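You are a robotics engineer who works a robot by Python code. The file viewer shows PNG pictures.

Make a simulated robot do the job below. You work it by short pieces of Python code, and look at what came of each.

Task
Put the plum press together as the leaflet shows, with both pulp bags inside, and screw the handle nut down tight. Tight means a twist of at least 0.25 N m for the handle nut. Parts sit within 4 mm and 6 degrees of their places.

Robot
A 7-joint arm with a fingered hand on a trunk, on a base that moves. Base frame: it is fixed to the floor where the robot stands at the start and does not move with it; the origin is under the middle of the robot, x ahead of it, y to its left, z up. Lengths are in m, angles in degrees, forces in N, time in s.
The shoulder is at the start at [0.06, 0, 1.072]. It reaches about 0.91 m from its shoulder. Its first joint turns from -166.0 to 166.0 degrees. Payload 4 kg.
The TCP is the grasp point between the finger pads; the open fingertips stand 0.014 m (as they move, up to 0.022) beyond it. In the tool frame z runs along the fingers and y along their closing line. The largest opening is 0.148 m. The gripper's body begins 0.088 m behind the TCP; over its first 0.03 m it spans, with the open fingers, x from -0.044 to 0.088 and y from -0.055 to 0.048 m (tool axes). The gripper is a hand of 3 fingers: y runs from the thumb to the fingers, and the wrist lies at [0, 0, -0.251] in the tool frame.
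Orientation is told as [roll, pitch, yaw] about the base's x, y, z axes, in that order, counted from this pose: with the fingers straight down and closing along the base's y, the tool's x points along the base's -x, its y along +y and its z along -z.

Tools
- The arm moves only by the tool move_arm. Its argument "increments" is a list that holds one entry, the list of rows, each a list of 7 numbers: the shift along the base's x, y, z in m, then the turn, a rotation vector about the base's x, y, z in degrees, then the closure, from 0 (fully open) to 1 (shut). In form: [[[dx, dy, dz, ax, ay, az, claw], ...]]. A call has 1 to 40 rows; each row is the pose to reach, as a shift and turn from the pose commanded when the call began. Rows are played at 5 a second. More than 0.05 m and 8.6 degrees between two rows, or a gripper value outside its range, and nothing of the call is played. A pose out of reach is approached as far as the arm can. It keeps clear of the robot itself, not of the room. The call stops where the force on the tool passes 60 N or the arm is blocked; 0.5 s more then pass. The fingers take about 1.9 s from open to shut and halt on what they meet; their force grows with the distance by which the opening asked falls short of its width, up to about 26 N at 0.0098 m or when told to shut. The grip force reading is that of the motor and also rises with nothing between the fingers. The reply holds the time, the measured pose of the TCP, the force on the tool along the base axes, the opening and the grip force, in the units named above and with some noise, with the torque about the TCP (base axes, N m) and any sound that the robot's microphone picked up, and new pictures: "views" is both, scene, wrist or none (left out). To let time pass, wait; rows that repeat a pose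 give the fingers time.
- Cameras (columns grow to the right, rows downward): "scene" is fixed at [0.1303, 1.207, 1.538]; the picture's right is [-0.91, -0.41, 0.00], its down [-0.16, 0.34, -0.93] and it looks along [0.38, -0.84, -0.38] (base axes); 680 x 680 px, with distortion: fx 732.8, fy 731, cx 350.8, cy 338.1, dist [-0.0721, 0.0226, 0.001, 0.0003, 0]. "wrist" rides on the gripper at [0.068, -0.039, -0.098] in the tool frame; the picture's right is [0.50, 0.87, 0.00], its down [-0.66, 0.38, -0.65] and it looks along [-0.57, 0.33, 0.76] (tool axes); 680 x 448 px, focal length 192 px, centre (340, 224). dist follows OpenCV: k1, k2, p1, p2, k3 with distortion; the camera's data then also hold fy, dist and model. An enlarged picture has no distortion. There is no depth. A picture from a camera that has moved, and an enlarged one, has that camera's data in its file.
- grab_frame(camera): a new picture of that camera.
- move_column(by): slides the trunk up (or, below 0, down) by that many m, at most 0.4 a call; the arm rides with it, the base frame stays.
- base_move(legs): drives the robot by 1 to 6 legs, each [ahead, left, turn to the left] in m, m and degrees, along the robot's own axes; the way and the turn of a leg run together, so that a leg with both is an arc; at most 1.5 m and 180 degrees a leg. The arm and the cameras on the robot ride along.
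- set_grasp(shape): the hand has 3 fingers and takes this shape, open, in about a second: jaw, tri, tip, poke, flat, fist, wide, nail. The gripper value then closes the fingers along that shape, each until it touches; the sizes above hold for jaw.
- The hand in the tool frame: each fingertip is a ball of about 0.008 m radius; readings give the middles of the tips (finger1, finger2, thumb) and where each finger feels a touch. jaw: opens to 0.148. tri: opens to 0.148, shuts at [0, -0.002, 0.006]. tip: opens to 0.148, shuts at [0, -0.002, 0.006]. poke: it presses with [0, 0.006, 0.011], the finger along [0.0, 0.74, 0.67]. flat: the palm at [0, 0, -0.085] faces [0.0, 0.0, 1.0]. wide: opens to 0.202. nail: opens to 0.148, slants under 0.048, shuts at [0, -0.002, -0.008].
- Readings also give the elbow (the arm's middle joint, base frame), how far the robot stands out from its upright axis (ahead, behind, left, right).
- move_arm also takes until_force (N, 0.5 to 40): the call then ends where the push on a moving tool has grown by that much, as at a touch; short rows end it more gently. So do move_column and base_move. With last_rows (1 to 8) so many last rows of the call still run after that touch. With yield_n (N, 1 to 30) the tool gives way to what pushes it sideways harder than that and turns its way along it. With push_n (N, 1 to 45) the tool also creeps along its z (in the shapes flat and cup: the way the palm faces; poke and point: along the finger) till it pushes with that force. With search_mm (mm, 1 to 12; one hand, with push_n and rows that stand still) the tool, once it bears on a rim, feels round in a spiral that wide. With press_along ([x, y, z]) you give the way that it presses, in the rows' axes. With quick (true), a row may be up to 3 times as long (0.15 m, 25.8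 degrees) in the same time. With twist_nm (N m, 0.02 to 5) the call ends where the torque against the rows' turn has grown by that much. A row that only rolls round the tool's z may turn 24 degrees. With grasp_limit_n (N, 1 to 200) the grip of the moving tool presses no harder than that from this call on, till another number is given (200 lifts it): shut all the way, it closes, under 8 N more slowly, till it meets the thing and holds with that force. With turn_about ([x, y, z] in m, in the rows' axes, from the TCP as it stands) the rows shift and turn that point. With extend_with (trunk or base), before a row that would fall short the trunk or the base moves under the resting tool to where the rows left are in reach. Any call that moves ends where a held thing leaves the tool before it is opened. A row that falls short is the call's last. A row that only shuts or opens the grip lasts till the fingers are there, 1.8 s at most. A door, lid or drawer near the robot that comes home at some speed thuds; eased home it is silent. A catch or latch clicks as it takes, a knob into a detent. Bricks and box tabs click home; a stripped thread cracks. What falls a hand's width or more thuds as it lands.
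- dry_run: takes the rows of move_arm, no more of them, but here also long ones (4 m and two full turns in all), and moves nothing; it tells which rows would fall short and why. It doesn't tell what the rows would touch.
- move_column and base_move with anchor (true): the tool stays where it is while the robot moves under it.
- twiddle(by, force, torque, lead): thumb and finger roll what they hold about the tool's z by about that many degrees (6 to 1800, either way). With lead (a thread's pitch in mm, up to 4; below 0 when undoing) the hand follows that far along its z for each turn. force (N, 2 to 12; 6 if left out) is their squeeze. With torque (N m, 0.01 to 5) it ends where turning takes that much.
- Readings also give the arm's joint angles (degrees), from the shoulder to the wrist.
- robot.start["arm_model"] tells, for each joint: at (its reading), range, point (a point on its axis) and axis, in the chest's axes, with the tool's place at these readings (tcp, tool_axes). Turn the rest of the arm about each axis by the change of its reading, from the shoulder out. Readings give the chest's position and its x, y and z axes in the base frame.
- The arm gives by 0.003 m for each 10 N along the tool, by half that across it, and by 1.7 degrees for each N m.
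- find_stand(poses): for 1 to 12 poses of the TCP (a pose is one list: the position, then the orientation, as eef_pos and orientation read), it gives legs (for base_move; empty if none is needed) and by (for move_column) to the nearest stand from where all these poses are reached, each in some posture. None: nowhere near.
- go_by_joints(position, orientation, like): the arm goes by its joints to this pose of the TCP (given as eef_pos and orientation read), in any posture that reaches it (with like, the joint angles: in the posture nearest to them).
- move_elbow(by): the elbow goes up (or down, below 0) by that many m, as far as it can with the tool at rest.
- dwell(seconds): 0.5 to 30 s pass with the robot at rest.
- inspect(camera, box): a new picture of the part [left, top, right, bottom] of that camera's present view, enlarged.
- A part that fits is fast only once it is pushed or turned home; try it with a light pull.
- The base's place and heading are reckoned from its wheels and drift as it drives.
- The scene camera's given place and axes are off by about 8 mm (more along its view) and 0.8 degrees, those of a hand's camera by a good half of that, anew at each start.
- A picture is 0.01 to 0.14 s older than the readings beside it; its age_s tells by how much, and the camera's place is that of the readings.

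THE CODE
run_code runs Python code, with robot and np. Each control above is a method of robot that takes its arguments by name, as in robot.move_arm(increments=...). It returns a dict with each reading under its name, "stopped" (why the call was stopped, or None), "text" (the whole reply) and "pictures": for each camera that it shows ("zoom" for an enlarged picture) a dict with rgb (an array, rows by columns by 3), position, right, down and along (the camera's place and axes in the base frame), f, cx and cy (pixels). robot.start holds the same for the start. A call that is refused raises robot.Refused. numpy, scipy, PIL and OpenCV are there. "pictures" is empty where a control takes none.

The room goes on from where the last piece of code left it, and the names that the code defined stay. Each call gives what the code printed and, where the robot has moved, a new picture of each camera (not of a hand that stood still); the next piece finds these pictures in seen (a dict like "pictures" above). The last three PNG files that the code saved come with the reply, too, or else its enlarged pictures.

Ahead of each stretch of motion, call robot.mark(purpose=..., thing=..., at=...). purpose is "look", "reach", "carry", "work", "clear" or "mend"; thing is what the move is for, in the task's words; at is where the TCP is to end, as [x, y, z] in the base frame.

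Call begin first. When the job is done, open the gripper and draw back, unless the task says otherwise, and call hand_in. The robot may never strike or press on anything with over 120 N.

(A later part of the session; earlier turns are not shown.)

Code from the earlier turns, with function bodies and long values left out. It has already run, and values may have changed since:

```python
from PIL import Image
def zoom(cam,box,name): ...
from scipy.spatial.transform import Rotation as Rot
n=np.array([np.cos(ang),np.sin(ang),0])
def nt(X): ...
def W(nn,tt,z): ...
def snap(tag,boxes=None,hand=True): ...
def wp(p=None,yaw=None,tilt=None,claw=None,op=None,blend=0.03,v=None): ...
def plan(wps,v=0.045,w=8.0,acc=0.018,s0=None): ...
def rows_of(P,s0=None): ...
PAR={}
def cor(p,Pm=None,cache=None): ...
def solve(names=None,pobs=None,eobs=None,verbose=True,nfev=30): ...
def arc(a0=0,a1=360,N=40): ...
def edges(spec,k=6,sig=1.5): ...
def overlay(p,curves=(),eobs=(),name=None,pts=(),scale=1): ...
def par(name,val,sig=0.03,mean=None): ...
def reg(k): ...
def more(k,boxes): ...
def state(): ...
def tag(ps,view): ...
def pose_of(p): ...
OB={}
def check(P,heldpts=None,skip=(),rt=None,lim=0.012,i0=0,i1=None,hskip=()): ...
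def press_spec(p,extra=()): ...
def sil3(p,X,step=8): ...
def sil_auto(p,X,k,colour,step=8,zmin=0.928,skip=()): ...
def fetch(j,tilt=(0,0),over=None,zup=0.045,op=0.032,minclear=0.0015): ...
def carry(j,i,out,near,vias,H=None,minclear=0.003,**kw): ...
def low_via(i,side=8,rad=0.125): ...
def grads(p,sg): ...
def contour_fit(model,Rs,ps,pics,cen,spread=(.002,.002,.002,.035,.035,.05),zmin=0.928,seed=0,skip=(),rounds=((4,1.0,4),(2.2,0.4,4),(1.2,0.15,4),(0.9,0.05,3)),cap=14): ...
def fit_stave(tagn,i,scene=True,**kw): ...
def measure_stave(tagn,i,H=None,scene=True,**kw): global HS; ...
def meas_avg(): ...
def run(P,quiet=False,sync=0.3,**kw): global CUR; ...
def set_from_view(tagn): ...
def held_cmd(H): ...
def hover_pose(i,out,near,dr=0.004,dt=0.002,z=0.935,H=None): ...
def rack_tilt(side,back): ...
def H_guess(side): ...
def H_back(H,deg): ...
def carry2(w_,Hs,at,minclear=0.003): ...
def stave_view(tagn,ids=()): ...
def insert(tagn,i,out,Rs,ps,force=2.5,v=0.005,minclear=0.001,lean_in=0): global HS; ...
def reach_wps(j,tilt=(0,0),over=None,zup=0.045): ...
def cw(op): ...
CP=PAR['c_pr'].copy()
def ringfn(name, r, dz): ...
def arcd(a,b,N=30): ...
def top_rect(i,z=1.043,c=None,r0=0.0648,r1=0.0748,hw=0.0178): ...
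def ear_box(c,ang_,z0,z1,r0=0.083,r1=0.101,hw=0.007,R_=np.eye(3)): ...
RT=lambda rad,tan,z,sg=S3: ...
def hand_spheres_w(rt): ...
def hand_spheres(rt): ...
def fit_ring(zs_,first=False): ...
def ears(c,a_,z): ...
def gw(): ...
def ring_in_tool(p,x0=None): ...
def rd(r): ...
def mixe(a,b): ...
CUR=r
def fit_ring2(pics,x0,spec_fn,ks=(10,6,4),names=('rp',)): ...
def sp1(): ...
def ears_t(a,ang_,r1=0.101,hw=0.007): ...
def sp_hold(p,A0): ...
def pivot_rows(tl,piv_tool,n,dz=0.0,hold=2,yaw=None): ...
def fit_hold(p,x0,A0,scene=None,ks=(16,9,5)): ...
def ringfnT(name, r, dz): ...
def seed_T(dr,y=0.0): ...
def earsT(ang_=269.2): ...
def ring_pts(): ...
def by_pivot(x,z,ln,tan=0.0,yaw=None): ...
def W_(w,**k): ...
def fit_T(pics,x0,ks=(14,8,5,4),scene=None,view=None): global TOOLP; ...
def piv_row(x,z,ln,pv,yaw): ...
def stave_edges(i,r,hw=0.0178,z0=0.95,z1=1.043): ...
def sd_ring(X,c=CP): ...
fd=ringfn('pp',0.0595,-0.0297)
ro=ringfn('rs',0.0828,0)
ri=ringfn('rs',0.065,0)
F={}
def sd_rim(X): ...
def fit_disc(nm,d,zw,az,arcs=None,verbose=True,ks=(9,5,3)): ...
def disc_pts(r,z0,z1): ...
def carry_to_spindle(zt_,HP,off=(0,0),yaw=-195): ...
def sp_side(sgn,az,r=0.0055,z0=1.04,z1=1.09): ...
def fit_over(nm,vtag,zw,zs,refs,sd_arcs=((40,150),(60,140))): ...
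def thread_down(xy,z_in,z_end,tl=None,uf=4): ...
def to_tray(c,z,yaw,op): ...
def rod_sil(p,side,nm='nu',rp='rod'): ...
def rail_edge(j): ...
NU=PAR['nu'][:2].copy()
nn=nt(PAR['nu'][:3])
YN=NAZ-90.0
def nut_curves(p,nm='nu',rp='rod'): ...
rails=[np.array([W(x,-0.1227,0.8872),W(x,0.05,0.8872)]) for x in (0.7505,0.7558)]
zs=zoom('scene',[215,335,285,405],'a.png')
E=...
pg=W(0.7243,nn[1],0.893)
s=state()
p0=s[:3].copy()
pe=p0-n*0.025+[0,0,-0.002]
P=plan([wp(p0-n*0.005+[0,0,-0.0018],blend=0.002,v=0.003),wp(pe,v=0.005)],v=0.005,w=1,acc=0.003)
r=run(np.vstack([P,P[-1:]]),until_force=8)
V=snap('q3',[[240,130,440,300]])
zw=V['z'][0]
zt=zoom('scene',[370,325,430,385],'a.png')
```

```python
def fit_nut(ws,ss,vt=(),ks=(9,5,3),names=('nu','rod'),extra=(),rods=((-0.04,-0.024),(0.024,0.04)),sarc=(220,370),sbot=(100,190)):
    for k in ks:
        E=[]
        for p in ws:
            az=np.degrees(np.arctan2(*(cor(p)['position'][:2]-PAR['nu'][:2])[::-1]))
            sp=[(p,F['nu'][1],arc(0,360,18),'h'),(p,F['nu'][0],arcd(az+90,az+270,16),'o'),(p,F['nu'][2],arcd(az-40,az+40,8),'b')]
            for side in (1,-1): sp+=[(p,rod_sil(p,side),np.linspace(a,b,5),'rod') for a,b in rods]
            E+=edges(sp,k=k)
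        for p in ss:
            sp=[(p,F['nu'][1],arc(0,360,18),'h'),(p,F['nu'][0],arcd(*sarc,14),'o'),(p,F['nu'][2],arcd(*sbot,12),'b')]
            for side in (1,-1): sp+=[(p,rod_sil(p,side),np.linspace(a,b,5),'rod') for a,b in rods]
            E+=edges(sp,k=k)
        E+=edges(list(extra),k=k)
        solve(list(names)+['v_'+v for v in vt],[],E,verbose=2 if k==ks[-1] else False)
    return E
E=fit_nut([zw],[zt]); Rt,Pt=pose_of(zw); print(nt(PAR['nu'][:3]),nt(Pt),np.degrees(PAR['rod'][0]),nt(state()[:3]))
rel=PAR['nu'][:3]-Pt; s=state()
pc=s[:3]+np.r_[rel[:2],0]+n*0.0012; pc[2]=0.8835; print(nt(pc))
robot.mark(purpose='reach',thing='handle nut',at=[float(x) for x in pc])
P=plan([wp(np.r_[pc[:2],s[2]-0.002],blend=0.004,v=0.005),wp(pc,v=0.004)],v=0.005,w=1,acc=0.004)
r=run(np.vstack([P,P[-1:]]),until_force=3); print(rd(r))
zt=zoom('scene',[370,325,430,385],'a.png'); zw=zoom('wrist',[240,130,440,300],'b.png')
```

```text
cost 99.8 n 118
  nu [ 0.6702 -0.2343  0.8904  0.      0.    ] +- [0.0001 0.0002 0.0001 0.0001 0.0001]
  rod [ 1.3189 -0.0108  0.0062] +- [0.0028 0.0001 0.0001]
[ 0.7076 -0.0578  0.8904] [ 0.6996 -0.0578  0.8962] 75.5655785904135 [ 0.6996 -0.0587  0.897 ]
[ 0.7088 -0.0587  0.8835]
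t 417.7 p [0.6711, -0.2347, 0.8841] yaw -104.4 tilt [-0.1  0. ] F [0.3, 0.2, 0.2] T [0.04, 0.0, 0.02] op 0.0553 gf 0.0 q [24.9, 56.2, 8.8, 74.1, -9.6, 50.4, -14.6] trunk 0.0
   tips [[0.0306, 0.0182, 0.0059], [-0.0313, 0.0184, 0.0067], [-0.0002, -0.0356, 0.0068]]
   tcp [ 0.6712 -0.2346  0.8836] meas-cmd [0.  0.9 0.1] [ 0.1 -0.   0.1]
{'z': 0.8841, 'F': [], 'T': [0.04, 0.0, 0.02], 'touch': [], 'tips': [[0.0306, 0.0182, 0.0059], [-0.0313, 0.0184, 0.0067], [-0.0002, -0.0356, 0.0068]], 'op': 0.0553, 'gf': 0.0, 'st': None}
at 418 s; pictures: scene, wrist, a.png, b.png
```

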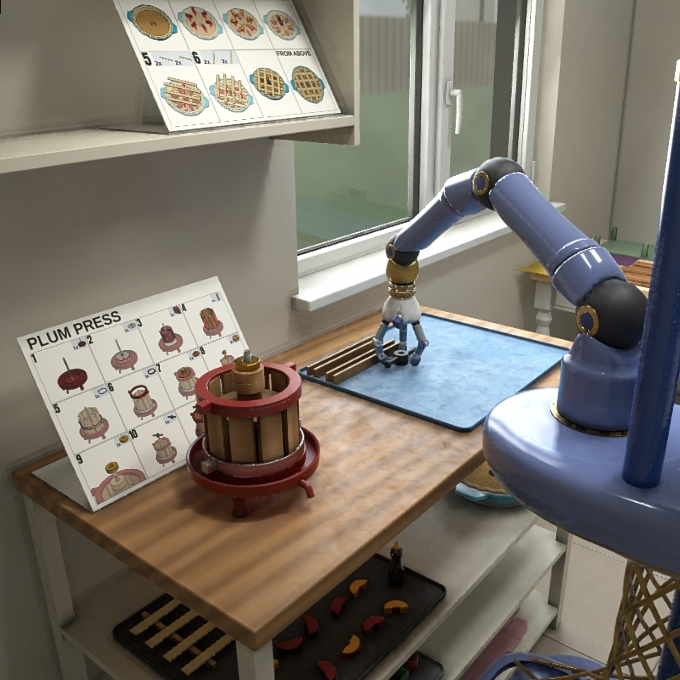

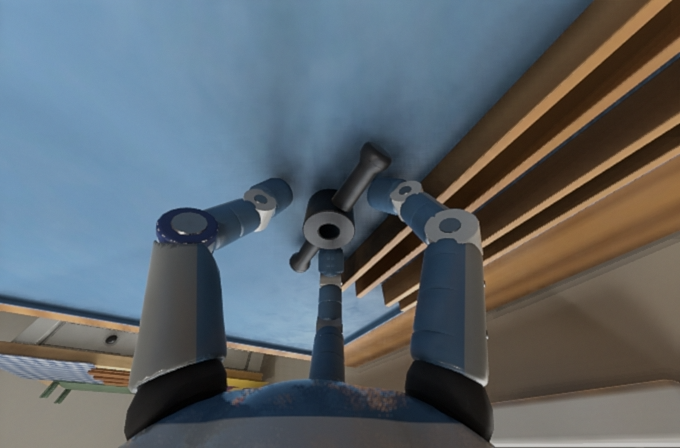

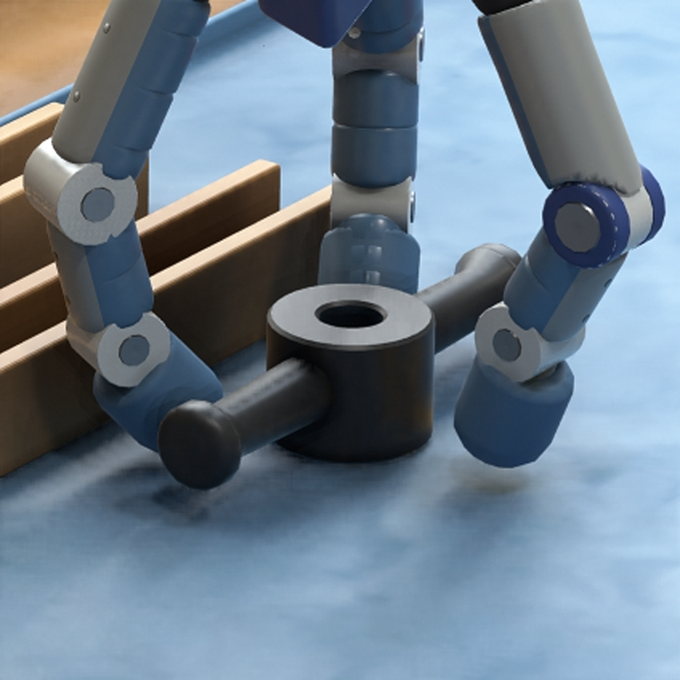

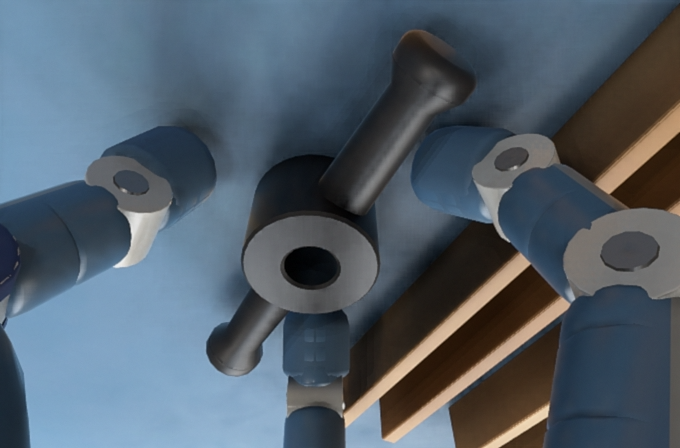

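```python
s=state(); s[6]=1
r=run(np.array([s]*6),grasp_limit_n=20); print(rd(r))
V=snap('q4',[[240,130,440,300]]); reg('q4'); zw=V['z'][0]
zt=zoom('scene',[370,325,430,385],'a.png'); tag([zt],'scene')
par('nu',np.r_[PAR['nu'][:3],0,0],[0.01,0.01,0.002,0.05,0.05])
E=fit_nut([zw],[zt]); Rt,Pt=pose_of(zw); print(Rt.T@(PAR['nu'][:3]-Pt),np.degrees(PAR['nu'][3:]),np.degrees(PAR['rod'][0]))
overlay(zw,nut_curves(zw),E,name='b.png',scale=1.3); overlay(zt,nut_curves(zt),E,name='a.png');
```

```text
t 420.2 p [0.6708, -0.2355, 0.8813] yaw -104.4 tilt [-0.1  0.1] F [0.9, -0.5, 1.4] T [-0.01, -0.01, 0.02] op 0.0301 gf 20.2 q [24.9, 56.3, 8.8, 74.1, -9.6, 50.4, -14.6] trunk 0.0
   tips [[0.0183, 0.0115, 0.004], [-0.0189, 0.0117, 0.0036], [-0.0002, -0.0204, 0.0063]]
   > mean force: [-0.03, 0.04, 0.1]
   > touch: [[0.0147, 0.009, 0.0037], [-0.0167, 0.0086, 0.0038], [0.0002, -0.0154, 0.0057]]
   tcp [ 0.6709 -0.2351  0.882 ] meas-cmd [-0.2  0.4 -1.5] [-0.  -0.1 -0.1]
{'z': 0.8813, 'F': ['[-0.03, 0.04, 0.1]'], 'T': [-0.01, -0.01, 0.02], 'touch': ['[[0.0147, 0.009, 0.0037], [-0.0167, 0.0086, 0.0038], [0.0002, -0.0154, 0.0057]]'], 'tips': [[0.0183, 0.0115, 0.004], [-0.0189, 0.0117, 0.0036], [-0.0002, -0.0204, 0.0063]], 'op': 0.0301, 'gf': 20.2, 'st': None}
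cost 69.4 n 108
  nu [ 0.6711 -0.2353  0.8905 -0.0033 -0.0156] +- [0.0001 0.0002 0.0001 0.0048 0.0086]
  rod [ 1.3284 -0.0108  0.0061] +- [0.0042 0.0001 0.0001]
[-0.0006  0.0002 -0.0078] [-0.1896 -0.894 ] 76.1129838226147
at 420 s; pictures: scene, wrist, b.png, a.png
```

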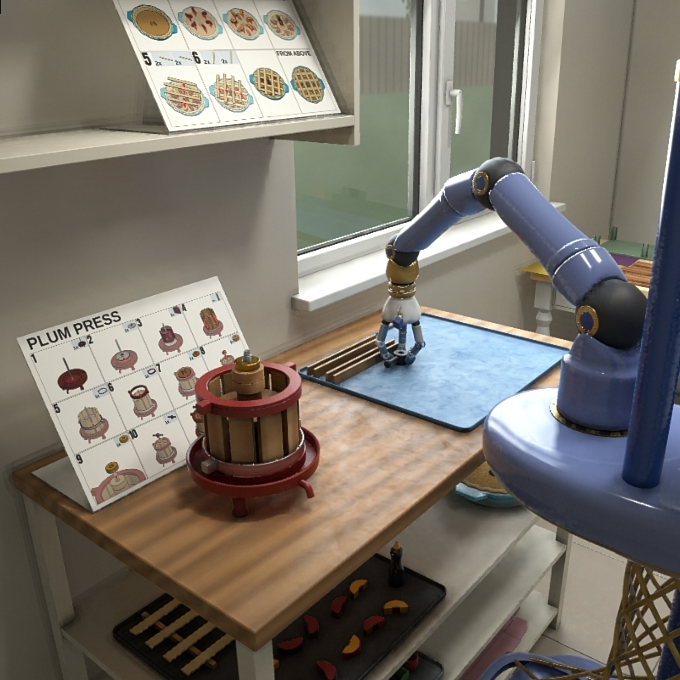

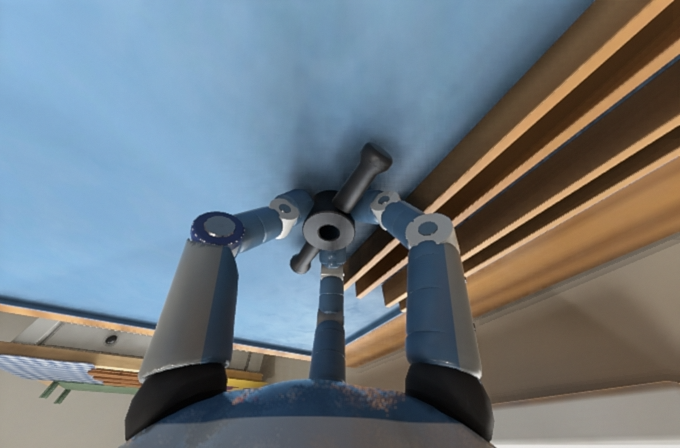

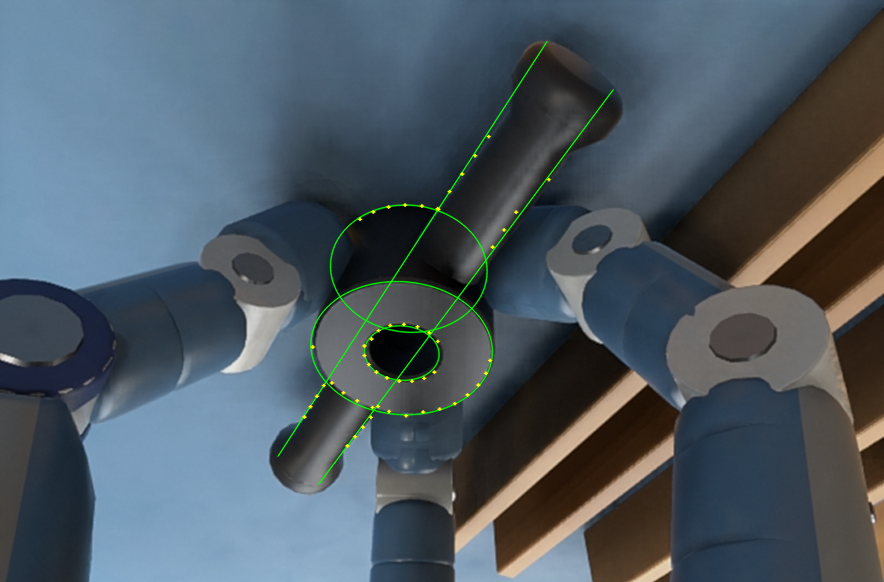

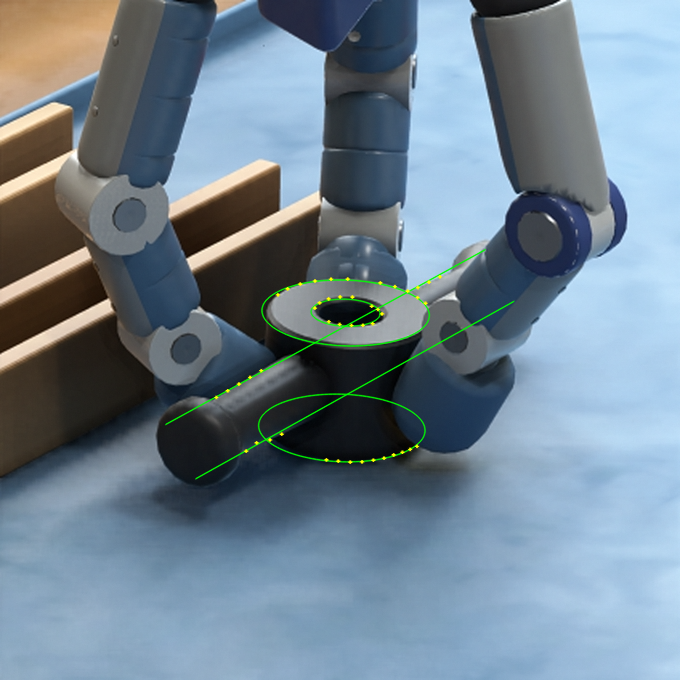

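```python
OB.pop('nut',None)
HPn=np.vstack([disc_pts(0.017,-0.008,0.018),[[x,y,z] for x in np.linspace(-0.057,0.057,9) for y in (-0.009,0.009) for z in (-0.006,0.012)]])
s=state(); Y0=97.0
P=plan([wp(s[:3]+[-0.003,0.001,0.06],blend=0.03,v=0.025),wp(np.r_[0.700,0.17,1.137],yaw=45,blend=0.08),wp(np.r_[CP+[0.0005,0],1.131],yaw=Y0,v=0.03)],v=0.04,w=8.3,acc=0.01)
check(P,HPn,lim=0.03,i0=3); print(robot.dry_run(increments=[rows_of(P)])['text'])
robot.mark(purpose='carry',thing='handle nut',at=[float(CP[0]),float(CP[1]),1.115])
r=run(P); print(rd(r))
V=snap('q5',[[230,70,430,290]]); reg('q5'); zw=V['z'][0]
zs=zoom('scene',[205,310,295,400],'a.png'); tag([zs],'scene')
Rt,Pt=pose_of(zw); par('nu',np.r_[Pt+Rt@[-0.0006,0,-0.0078],0,0],[0.01,0.01,0.002,0.1,0.1]); par('rod',[np.radians(76+Y0-YN),-0.0107,0.0062],[0.2,0.0001,0.0001])
overlay(zw,nut_curves(zw)+[fd,ri,F['wa'][0]],name='b.png',scale=1.4); overlay(zs,nut_curves(zs),name='a.png',pts=[np.r_[CP,1.103]],scale=1.3);
```

```text
30 rows; reach 0.6127 at 30.0; near: {'spindle': (np.float64(10.0), 30.0, 'held'), 'washer': (np.float64(26.8), 30.0, 'held')}
every row is in reach
fingertips at the last pose, as now bent (base frame): [[0.71, 0.308, 1.126], [0.705, 0.345, 1.126], [0.74, 0.33, 1.124]]
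t 426.6 p [0.7193, 0.3278, 1.1307] yaw 97.0 tilt [-0.2  0.1] F [-0.5, -0.7, -2.2] T [-0.01, 0.0, 0.0] op 0.0306 gf 20.4 q [-14.4, 49.1, 55.8, 58.7, -38.8, 88.9, -142.7] trunk 0.0
   tips [[0.0192, 0.0101, 0.005], [-0.0197, 0.01, 0.0063], [-0.0003, -0.0218, 0.0059]]
   > touch: [[0.0159, 0.0061, 0.0035], [-0.018, 0.0073, 0.0035], [0.0004, -0.0188, 0.0059]]
   tcp [0.7192 0.3277 1.1308] meas-cmd [ 0.2  0.5 -0.2] [ 0.1 -0.2  0.1]
{'z': 1.1307, 'F': [], 'T': [-0.01, 0.0, 0.0], 'touch': ['[[0.0159, 0.0061, 0.0035], [-0.018, 0.0073, 0.0035], [0.0004, -0.0188, 0.0059]]'], 'tips': [[0.0192, 0.0101, 0.005], [-0.0197, 0.01, 0.0063], [-0.0003, -0.0218, 0.0059]], 'op': 0.0306, 'gf': 20.4, 'st': None}
at 427 s; pictures: scene, wrist, b.png, a.png
```

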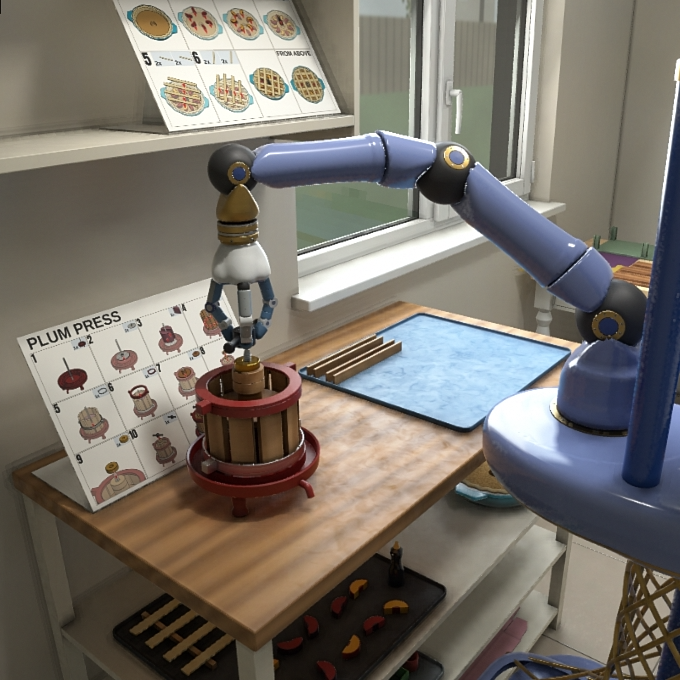

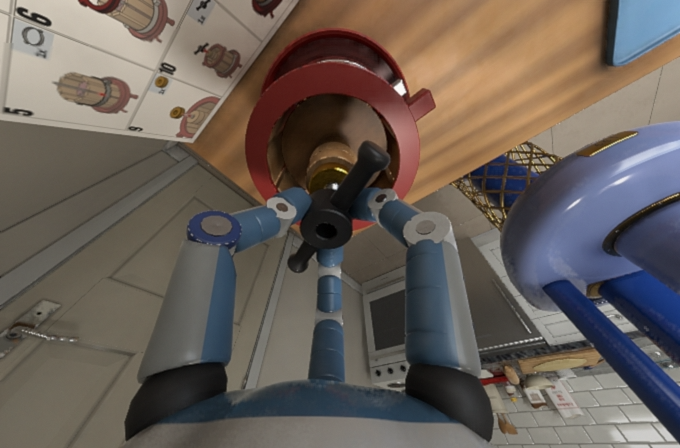

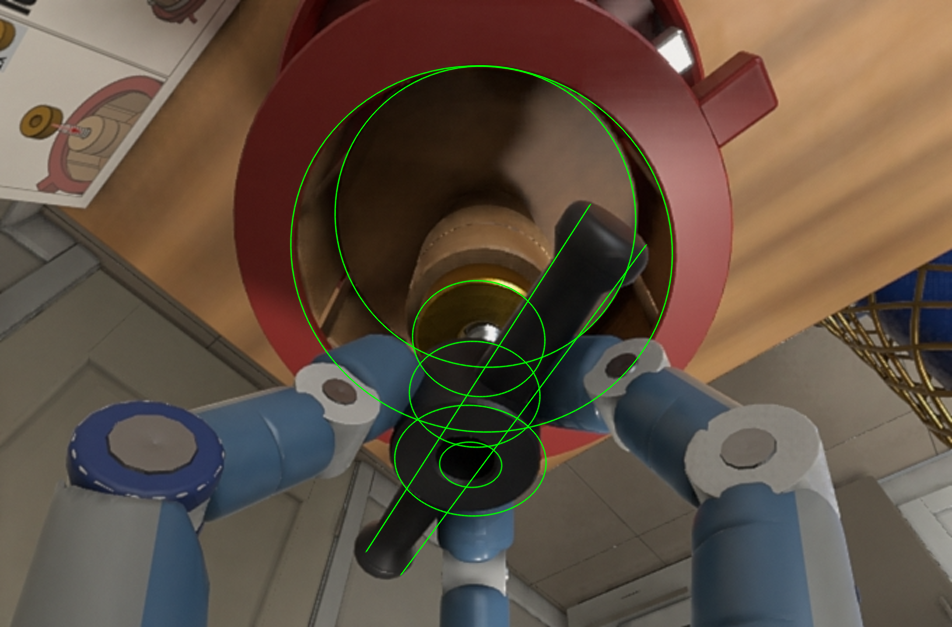

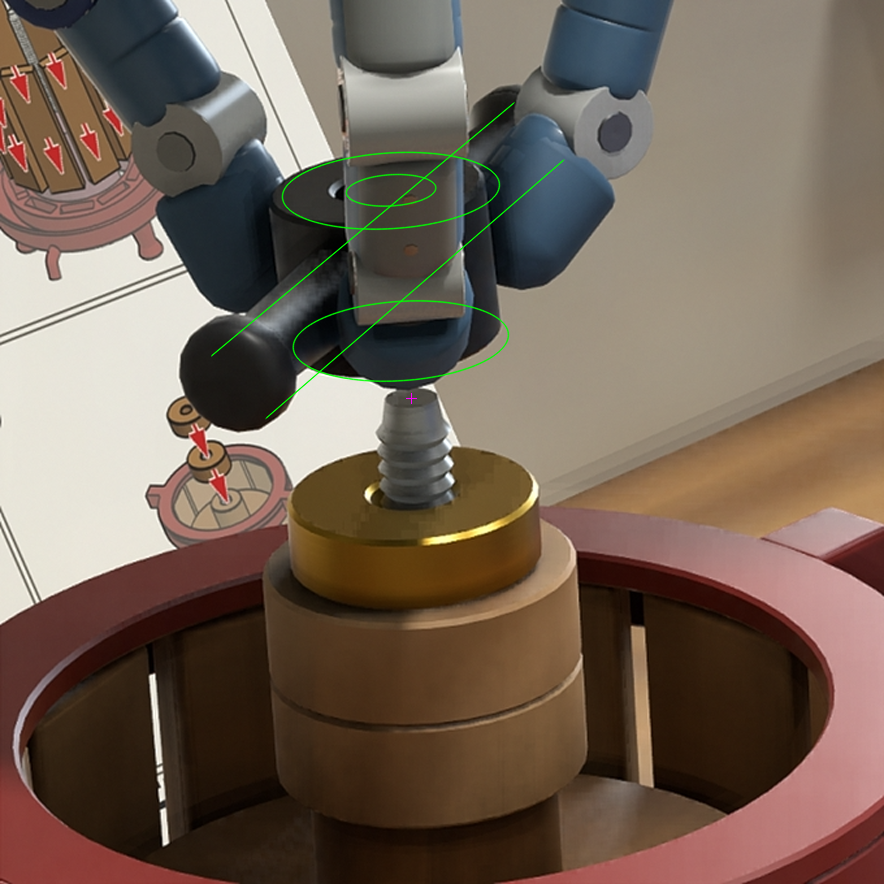

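```python
def bright(p,g=0.5):
    q={k:v for k,v in p.items() if k in ('position','right','down','along','f','cx','cy','view','fy','dist','model','age_s')}
    q['rgb']=(255*(p['rgb']/255.)**g).astype(np.uint8); return q
print(zw.keys())
zn_=bright(more('q5',[[270,130,400,280]])[0]); zsn=zoom('scene',[215,315,275,375],'a.png'); tag([zsn],'scene'); zsn=bright(zsn)
PAR['nu'][:2]+=[0.0014,0.0004]
overlay(zn_,nut_curves(zn_),name='b.png',scale=1.5); overlay(zsn,nut_curves(zsn),name='a.png',pts=[np.r_[CP,1.103]],scale=1.3);
```

```text
dict_keys(['position', 'right', 'down', 'along', 'f', 'cx', 'cy', 'age_s', 'rgb', 'view'])
at 427 s; pictures: b.png, a.png
```

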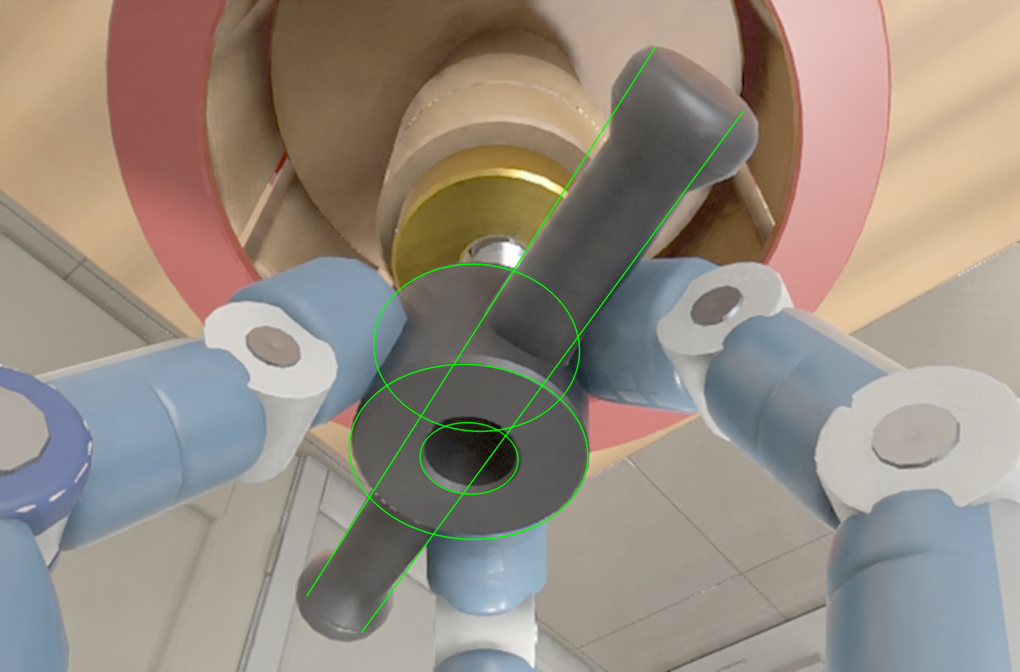

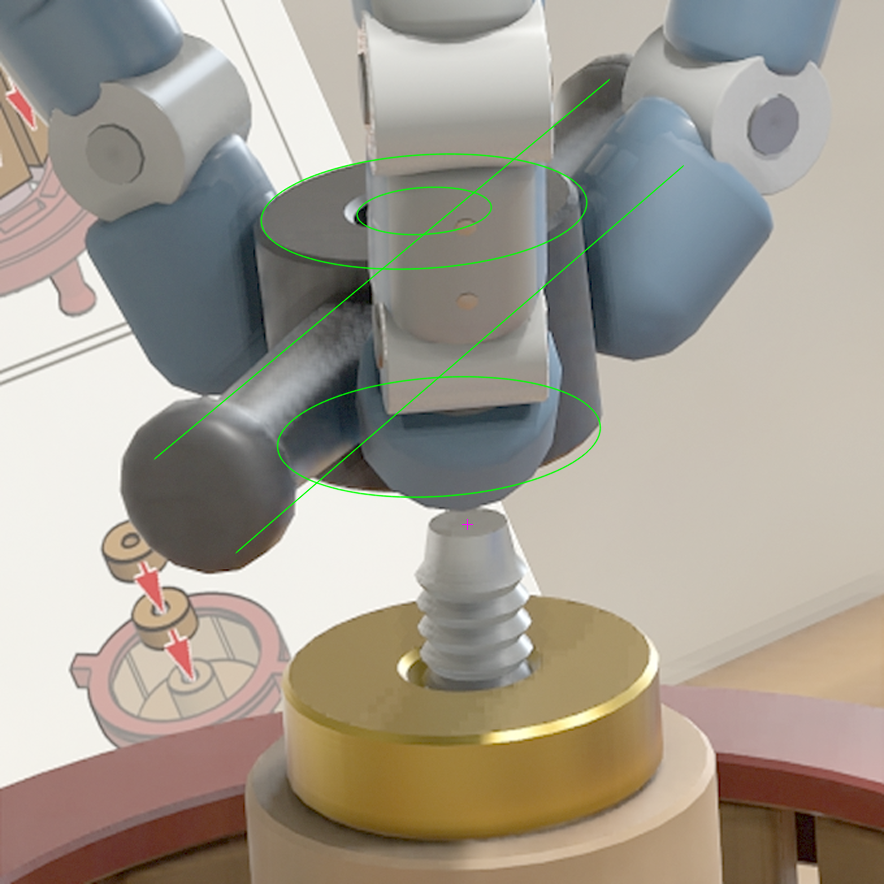

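```python
def hub_sil(p,side,nm='nu'):
    def fn(Pm,s):
        a=Pm[nm]; R_=Rot.from_rotvec([a[3],a[4],0]).as_matrix(); u=R_[:,2]; rr=Pm['nd'][0]; c=a[:3]
        o=cor(p,Pm)['position']-c; o=o-u*(o@u); D=np.linalg.norm(o); o/=D; w=np.cross(u,o); k=rr/D
        return c+np.outer(s,u)+rr*(o*k+side*w*np.sqrt(1-k*k))
    return fn
PAR['nu'][3:]=np.radians([-1,3]); PAR['nu'][0]+=0.0005
Rt,Pt=pose_of(zw); az=np.degrees(np.arctan2(*(zw['position'][:2]-Pt[:2])[::-1]))
fch=ringfn('nu',('nd',0),-0.001); fcb=ringfn('nu',('nd',0),-0.0245); fh2=ringfn('nu',('nd',1),-0.001)
for k in (9,6,4):
    E=edges([(zn_,fh2,arcd(az+100,az+260,12),'h'),(zn_,fch,arcd(az+85,az+130,8),'o'),(zn_,fch,arcd(az-120,az-85,8),'o'),(zn_,fch,arcd(az+165,az+225,8),'o'),(zn_,fcb,arcd(az-8,az+35,8),'b')]
       +[(zn_,rod_sil(zn_,sd),np.linspace(a,b,6),'rod') for sd in (1,-1) for a,b in ((-0.042,-0.027),(0.024,0.04))]
       +[(zsn,hub_sil(zsn,-1),np.linspace(-0.003,-0.012,8),'sl'),(zsn,hub_sil(zsn,1),np.linspace(-0.003,-0.023,12),'sr'),(zsn,fch,arcd(320,375,8),'st'),(zsn,fcb,arcd(165,200,6),'sb'),(zsn,fcb,arcd(70,92,5),'sb')]
       +[(zsn,rod_sil(zsn,sd),np.linspace(-0.042,-0.028,6),'rod') for sd in (1,-1)]
       +[(zw,fd,arcd(az-20,az+110,18),'ref'),(zw,ri,arcd(az-110,az+110,30),'ref'),(zw,ro,arcd(az-110,az-60,8),'ref'),(zw,ro,arcd(az+50,az+110,8),'ref')],k=k)
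    solve(['nu','rod','v_q5'],[],E,verbose=2 if k==4 else False)
a=PAR['nu']; Rn=Rot.from_rotvec([a[3],a[4],0]).as_matrix(); bot=a[:3]+Rn@[0,0,-0.0254]
print('tilt',np.degrees(a[3:]),'bottom',bot,(bot[:2]-CP)*1000,'rod',np.degrees(PAR['rod'][0]),'tcp',Pt+PAR['v_q5'][:3],state())
overlay(zn_,nut_curves(zn_),E,name='b.png',scale=1.5); overlay(zsn,nut_curves(zsn)+[hub_sil(zsn,sd)(PAR,np.array([0,-0.025])) for sd in (1,-1)],E,name='a.png',pts=[np.r_[CP,1.103]],scale=1.3);
```

```text
cost 98.8 n 184
  nu [0.7219 0.3279 1.138  0.0008 0.0565] +- [0.0001 0.0002 0.0001 0.004  0.0074]
  rod [ 4.8315 -0.0107  0.0063] +- [0.0024 0.0001 0.    ]
  v_q5 [ 0.0005  0.0006 -0.0012  0.0002 -0.0007 -0.0004] +- [0.0002 0.0002 0.0003 0.0009 0.0008 0.001 ]
tilt [0.0482 3.2388] bottom [0.7205 0.3279 1.1127] [1.9405 0.7409] rod 276.8263684839931 tcp [0.7196 0.3282 1.1297] [ 0.7191  0.3273  1.1309 97.0263 -0.1211  0.0637  1.    ]
at 427 s; pictures: b.png, a.png
```

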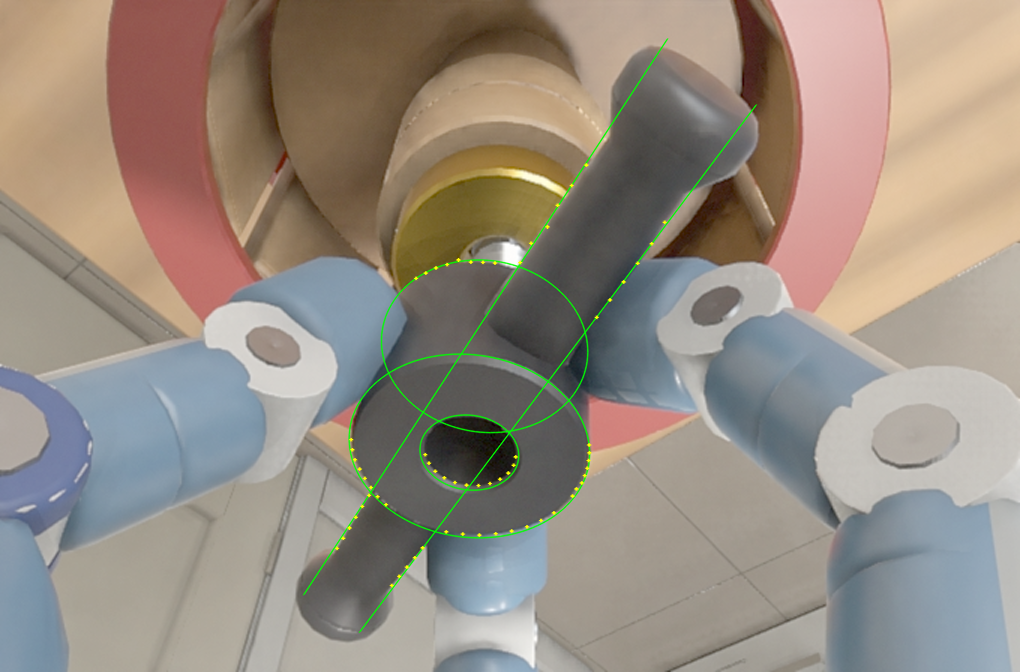

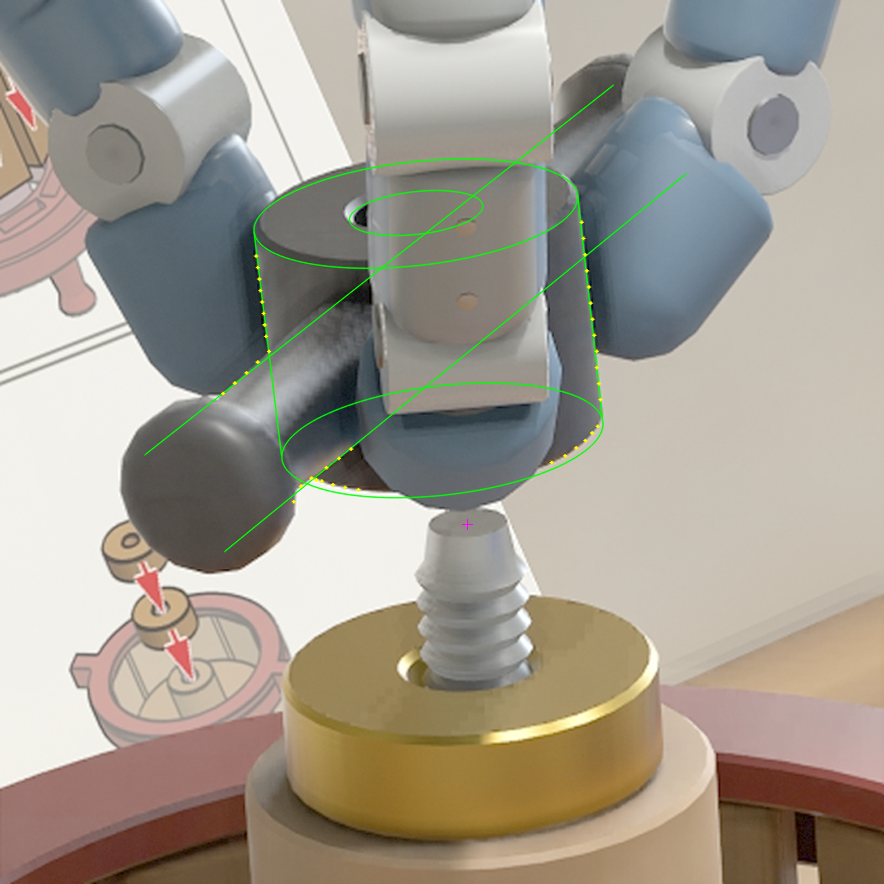

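```python
s=state(); xy=np.array([0.7162,0.3268]); tl=s[4:6]+[-0.05,-3.2]
robot.mark(purpose='carry',thing='handle nut',at=[float(xy[0]),float(xy[1]),1.115])
P=plan([wp(np.r_[xy,1.1245],tilt=tl,blend=0,v=0.003),wp(np.r_[xy,1.107],v=0.002)],v=0.003,w=1.0,acc=0.003)
print(len(P))
r=run(np.vstack([P,P[-1:]]),until_force=5); print(rd(r))
V=snap('q6',[[230,70,430,290],[270,130,400,280]]); reg('q6')
zsn=zoom('scene',[215,325,275,385],'a.png'); tag([zsn],'scene'); zsn=bright(zsn); Image.fromarray(zsn['rgb']).save('a.png'); Image.fromarray(bright(V['z'][1])['rgb']).save('b.png')
```

```text
13
t 429.2 p [0.7167, 0.3262, 1.1156] yaw 96.9 tilt [ 0.1 -3.1] F [0.0, -3.1, -3.5] T [-0.03, 0.05, -0.02] op 0.0317 gf 19.8 q [-11.6, 46.6, 56.0, 67.0, -39.5, 81.8, -140.1] trunk -0.001
   tips [[0.0192, 0.0101, 0.005], [-0.019, 0.0102, 0.0046], [0.0, -0.0239, 0.005]]
   > touch: [[0.0173, 0.0062, 0.0038], [-0.0175, 0.0063, 0.0043], [0.0006, -0.0182, 0.0054]]
   > stopped in row 10: the force on the tool changed by as much as was asked; the commanded pose now lies on the row's line, as far along as the tool got
   tcp [0.7165 0.3262 1.1161] meas-cmd [ 0.3 -0.6  0. ] [-0.2  0.2  0.1]
{'z': 1.1156, 'F': [], 'T': [-0.03, 0.05, -0.02], 'touch': ['[[0.0173, 0.0062, 0.0038], [-0.0175, 0.0063, 0.0043], [0.0006, -0.0182, 0.0054]]'], 'tips': [[0.0192, 0.0101, 0.005], [-0.019, 0.0102, 0.0046], [0.0, -0.0239, 0.005]], 'op': 0.0317, 'gf': 19.8, 'st': "stopped in row 10: the force on the tool changed by as much as was asked; the commanded pose now lies on the row's line, as far along as the tool got"}
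at 429 s; pictures: scene, wrist, a.png, b.png
```

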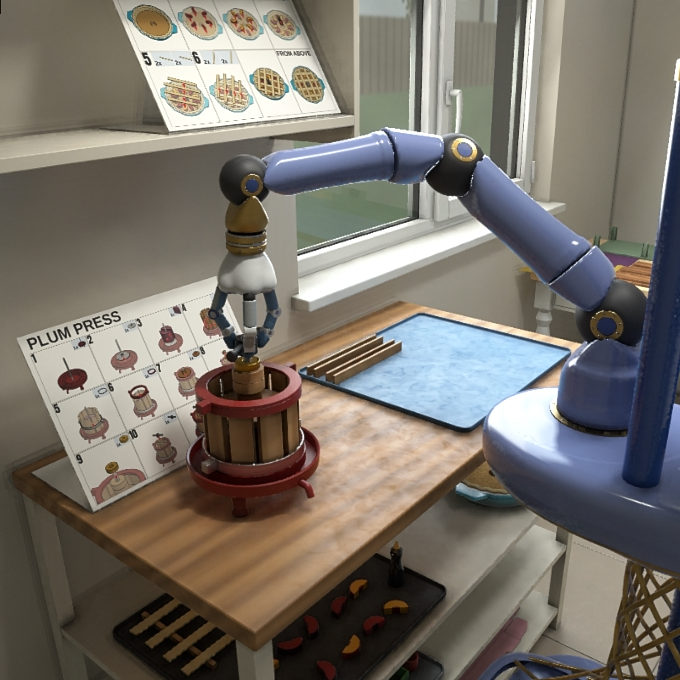

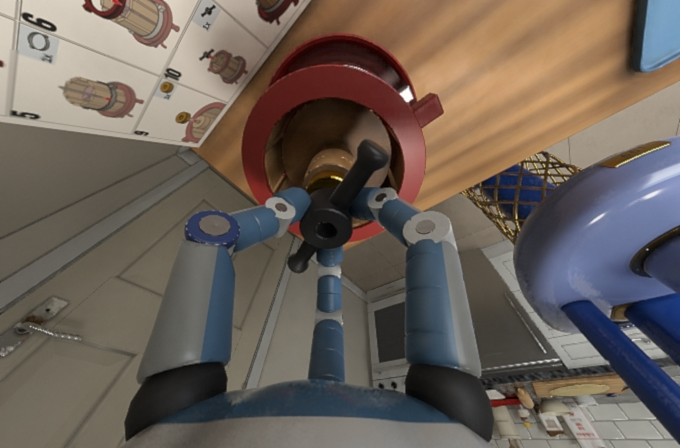

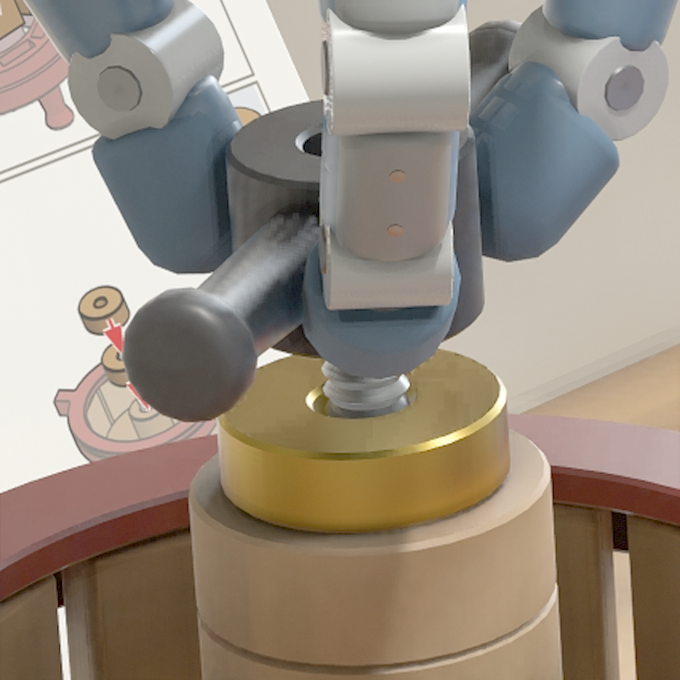

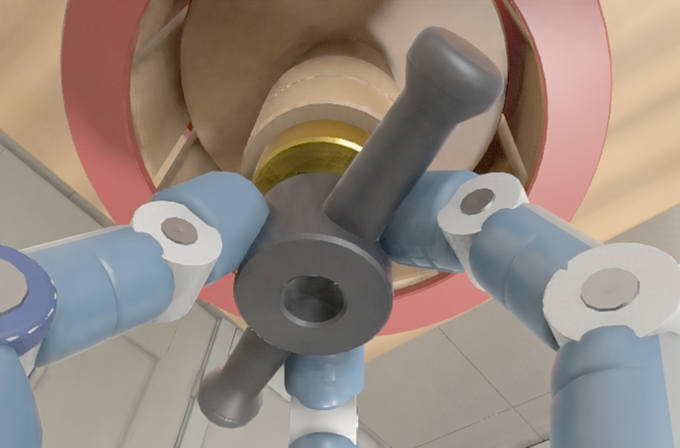

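```python
zw=V['z'][0]; zn_=bright(V['z'][1])
Rt,Pt=pose_of(zw); par('nu',np.r_[CP,Pt[2]+0.008,0,0],[0.01,0.01,0.003,0.1,0.1])
for k in (9,6,4):
    E=edges([(zn_,fch,arcd(az+85,az+130,8),'o'),(zn_,fch,arcd(az-120,az-85,8),'o'),(zn_,fch,arcd(az+165,az+225,8),'o'),(zn_,fcb,arcd(az-8,az+35,8),'b')]
       +[(zn_,rod_sil(zn_,sd),np.linspace(a,b,6),'rod') for sd in (1,-1) for a,b in ((-0.042,-0.027),(0.024,0.04))]
       +[(zsn,hub_sil(zsn,-1),np.linspace(-0.003,-0.012,8),'sl'),(zsn,hub_sil(zsn,1),np.linspace(-0.003,-0.023,12),'sr'),(zsn,fch,arcd(320,375,8),'st'),(zsn,fcb,arcd(165,200,6),'sb'),(zsn,fcb,arcd(70,92,5),'sb')]
       +[(zsn,rod_sil(zsn,sd),np.linspace(-0.042,-0.028,6),'rod') for sd in (1,-1)]
       +[(zw,fd,arcd(az-20,az+110,18),'ref'),(zw,ri,arcd(az-110,az+110,30),'ref'),(zw,ro,arcd(az-110,az-60,8),'ref'),(zw,ro,arcd(az+50,az+110,8),'ref')],k=k)
    solve(['nu','rod','v_q6'],[],E,verbose=2 if k==4 else False)
a=PAR['nu']; Rn=Rot.from_rotvec([a[3],a[4],0]).as_matrix(); bot=a[:3]+Rn@[0,0,-0.0254]
print('tilt',np.degrees(a[3:]),'bottom',bot,(bot[:2]-CP)*1000,'rod',np.degrees(PAR['rod'][0]),'tcp',Pt+PAR['v_q6'][:3],state())
overlay(zn_,nut_curves(zn_),E,name='b.png',scale=1.3); overlay(zsn,nut_curves(zsn)+[hub_sil(zsn,sd)(PAR,np.array([0,-0.025])) for sd in (1,-1)],E,name='a.png',pts=[np.r_[CP,1.103]],scale=1.2)
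print(CUR['text'])
for rp_ in V['rep']: print({k:rp_.get(k) for k in ('force','torque')})
```

```text
cost 120.6 n 177
  nu [ 0.7187  0.3265  1.1251 -0.0109 -0.0227] +- [0.0002 0.0002 0.0001 0.0039 0.0072]
  rod [ 4.8394 -0.0107  0.0063] +- [0.0023 0.0001 0.    ]
  v_q6 [ 0.0004  0.0009 -0.0005  0.0006 -0.0004 -0.0004] +- [0.0002 0.0002 0.0002 0.0009 0.0009 0.001 ]
tilt [-0.6254 -1.3019] bottom [0.7193 0.3262 1.0997] [ 0.7713 -0.9737] rod 277.2764870542572 tcp [0.7167 0.3271 1.1161] [ 0.7163  0.3266  1.1161 96.968  -0.1208 -3.103   1.    ]
clock: 429.2
eef_pos: [0.7167, 0.3262, 1.1156]
orientation: [-3.1, 0.3, 96.9]
wrist_force: [0.0, -3.1, -3.5]
torque: [-0.03, 0.05, -0.02]
opening: 0.0317
grip_force: 19.8
shape: jaw
fingertips: [[0.0192, 0.0101, 0.005], [-0.019, 0.0102, 0.0046], [0.0, -0.0239, 0.005]]
touch: [[0.0173, 0.0062, 0.0038], [-0.0175, 0.0063, 0.0043], [0.0006, -0.0182, 0.0054]]
joint angles: [-11.6, 46.6, 56.0, 67.0, -39.5, 81.8, -140.1]
elbow: [0.4671, 0.1042, 1.3745]
joints allow a turn about the tool's z of: [340.0, -40.0]
trunk travel left (down, up): [-0.591, -0.001]
robot x, y, heading: [0.1443, 0.1076, -15.2]
stands out: [0.576, 0.34, 0.41, 0.311]
chest position: [0.1464, 0.1066, 1.1562]
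chest axes: [[0.9651, -0.262, -0.0004], [0.262, 0.9651, 0.0], [0.0004, -0.0001, 1.0]]
stopped in row 10: the force on the tool changed by as much as was asked; the commanded pose now lies on the row's line, as far along as the tool got
{'force': None, 'torque': None}
{'force': None, 'torque': None}
{'force': None, 'torque': None}
at 429 s; pictures: b.png, a.png
```

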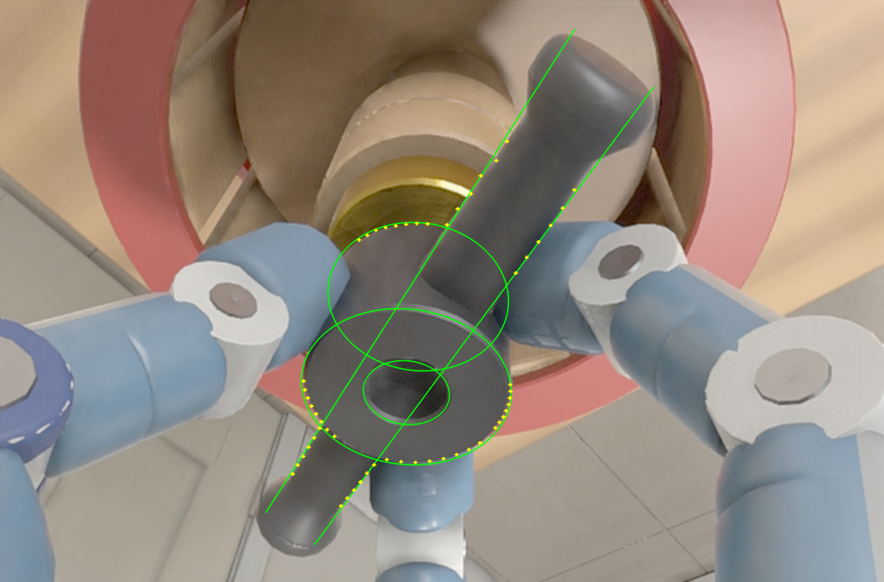

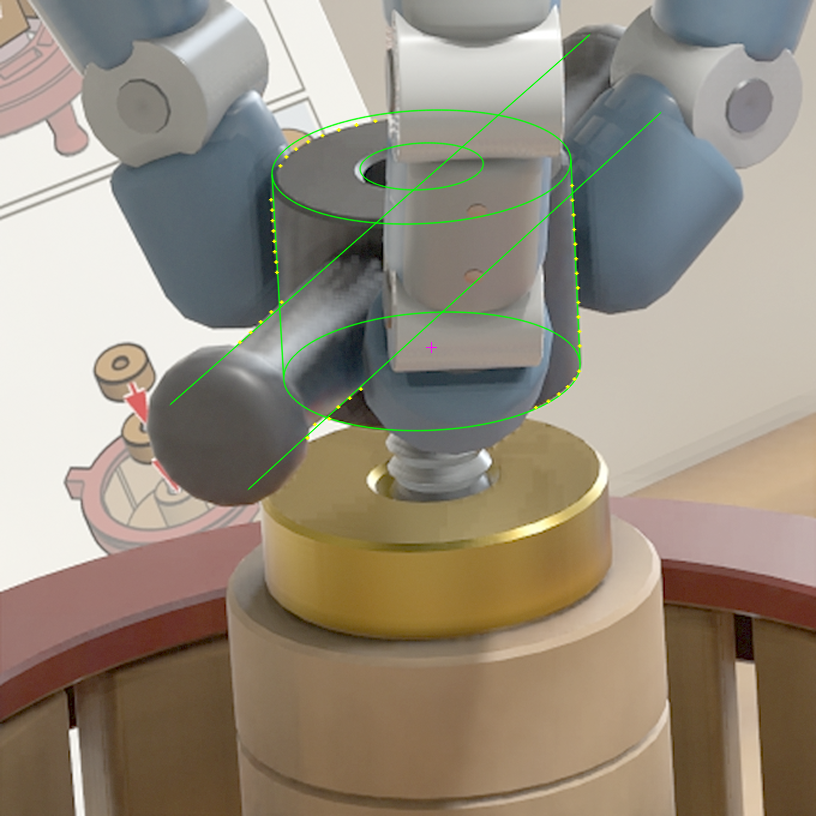

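```python
AX=np.array([0.7184,0.3265]); s=state(); print(s)
def screw_rows(total,N,off,tl,ax=AX,lead=0.003,blend=4):
    s=state(); w=np.ones(N); w[0]=0.5; w[-1]=0.5; ang=np.cumsum(w)/w.sum()*total; P=[]
    off0=s[:2]-ax; tl0=s[4:6]
    for i,a_ in enumerate(ang):
        u=min(1,(i+1)/blend); c,sn=np.cos(np.radians(-a_)),np.sin(np.radians(-a_)); R2=np.array([[c,-sn],[sn,c]])
        P.append(np.r_[ax+R2@(off0+(np.array(off)-off0)*u),s[2]-lead*a_/360,s[3]-a_,R2@(tl0+(np.array(tl)-tl0)*u),s[6]])
    return np.array(P)
P=screw_rows(320,40,(-0.0019,-0.0002),(0.15,-2.4))
rw=np.array(rows_of(P)); print(np.abs(np.diff(rw[:,3:6],axis=0)).max(), rw[-1])
print(robot.dry_run(increments=[rows_of(P)])['text'])
check(P,lim=0.04,skip=('spindle','washer','stack'))
```

```text
[ 0.7163  0.3266  1.1161 96.968  -0.1208 -3.103   1.    ]
8.205006015236634 [   0.0008   -0.0015   -0.0027   -0.1136   -6.1477 -319.9275    1.    ]
every row is in reach
fingertips at the last pose, as now bent (base frame): [[0.724, 0.305, 1.108], [0.697, 0.331, 1.109], [0.733, 0.342, 1.109]]
40 rows; reach 0.6174 at 20.0; near: {}
at 429 s; pictures: scene, wrist
```

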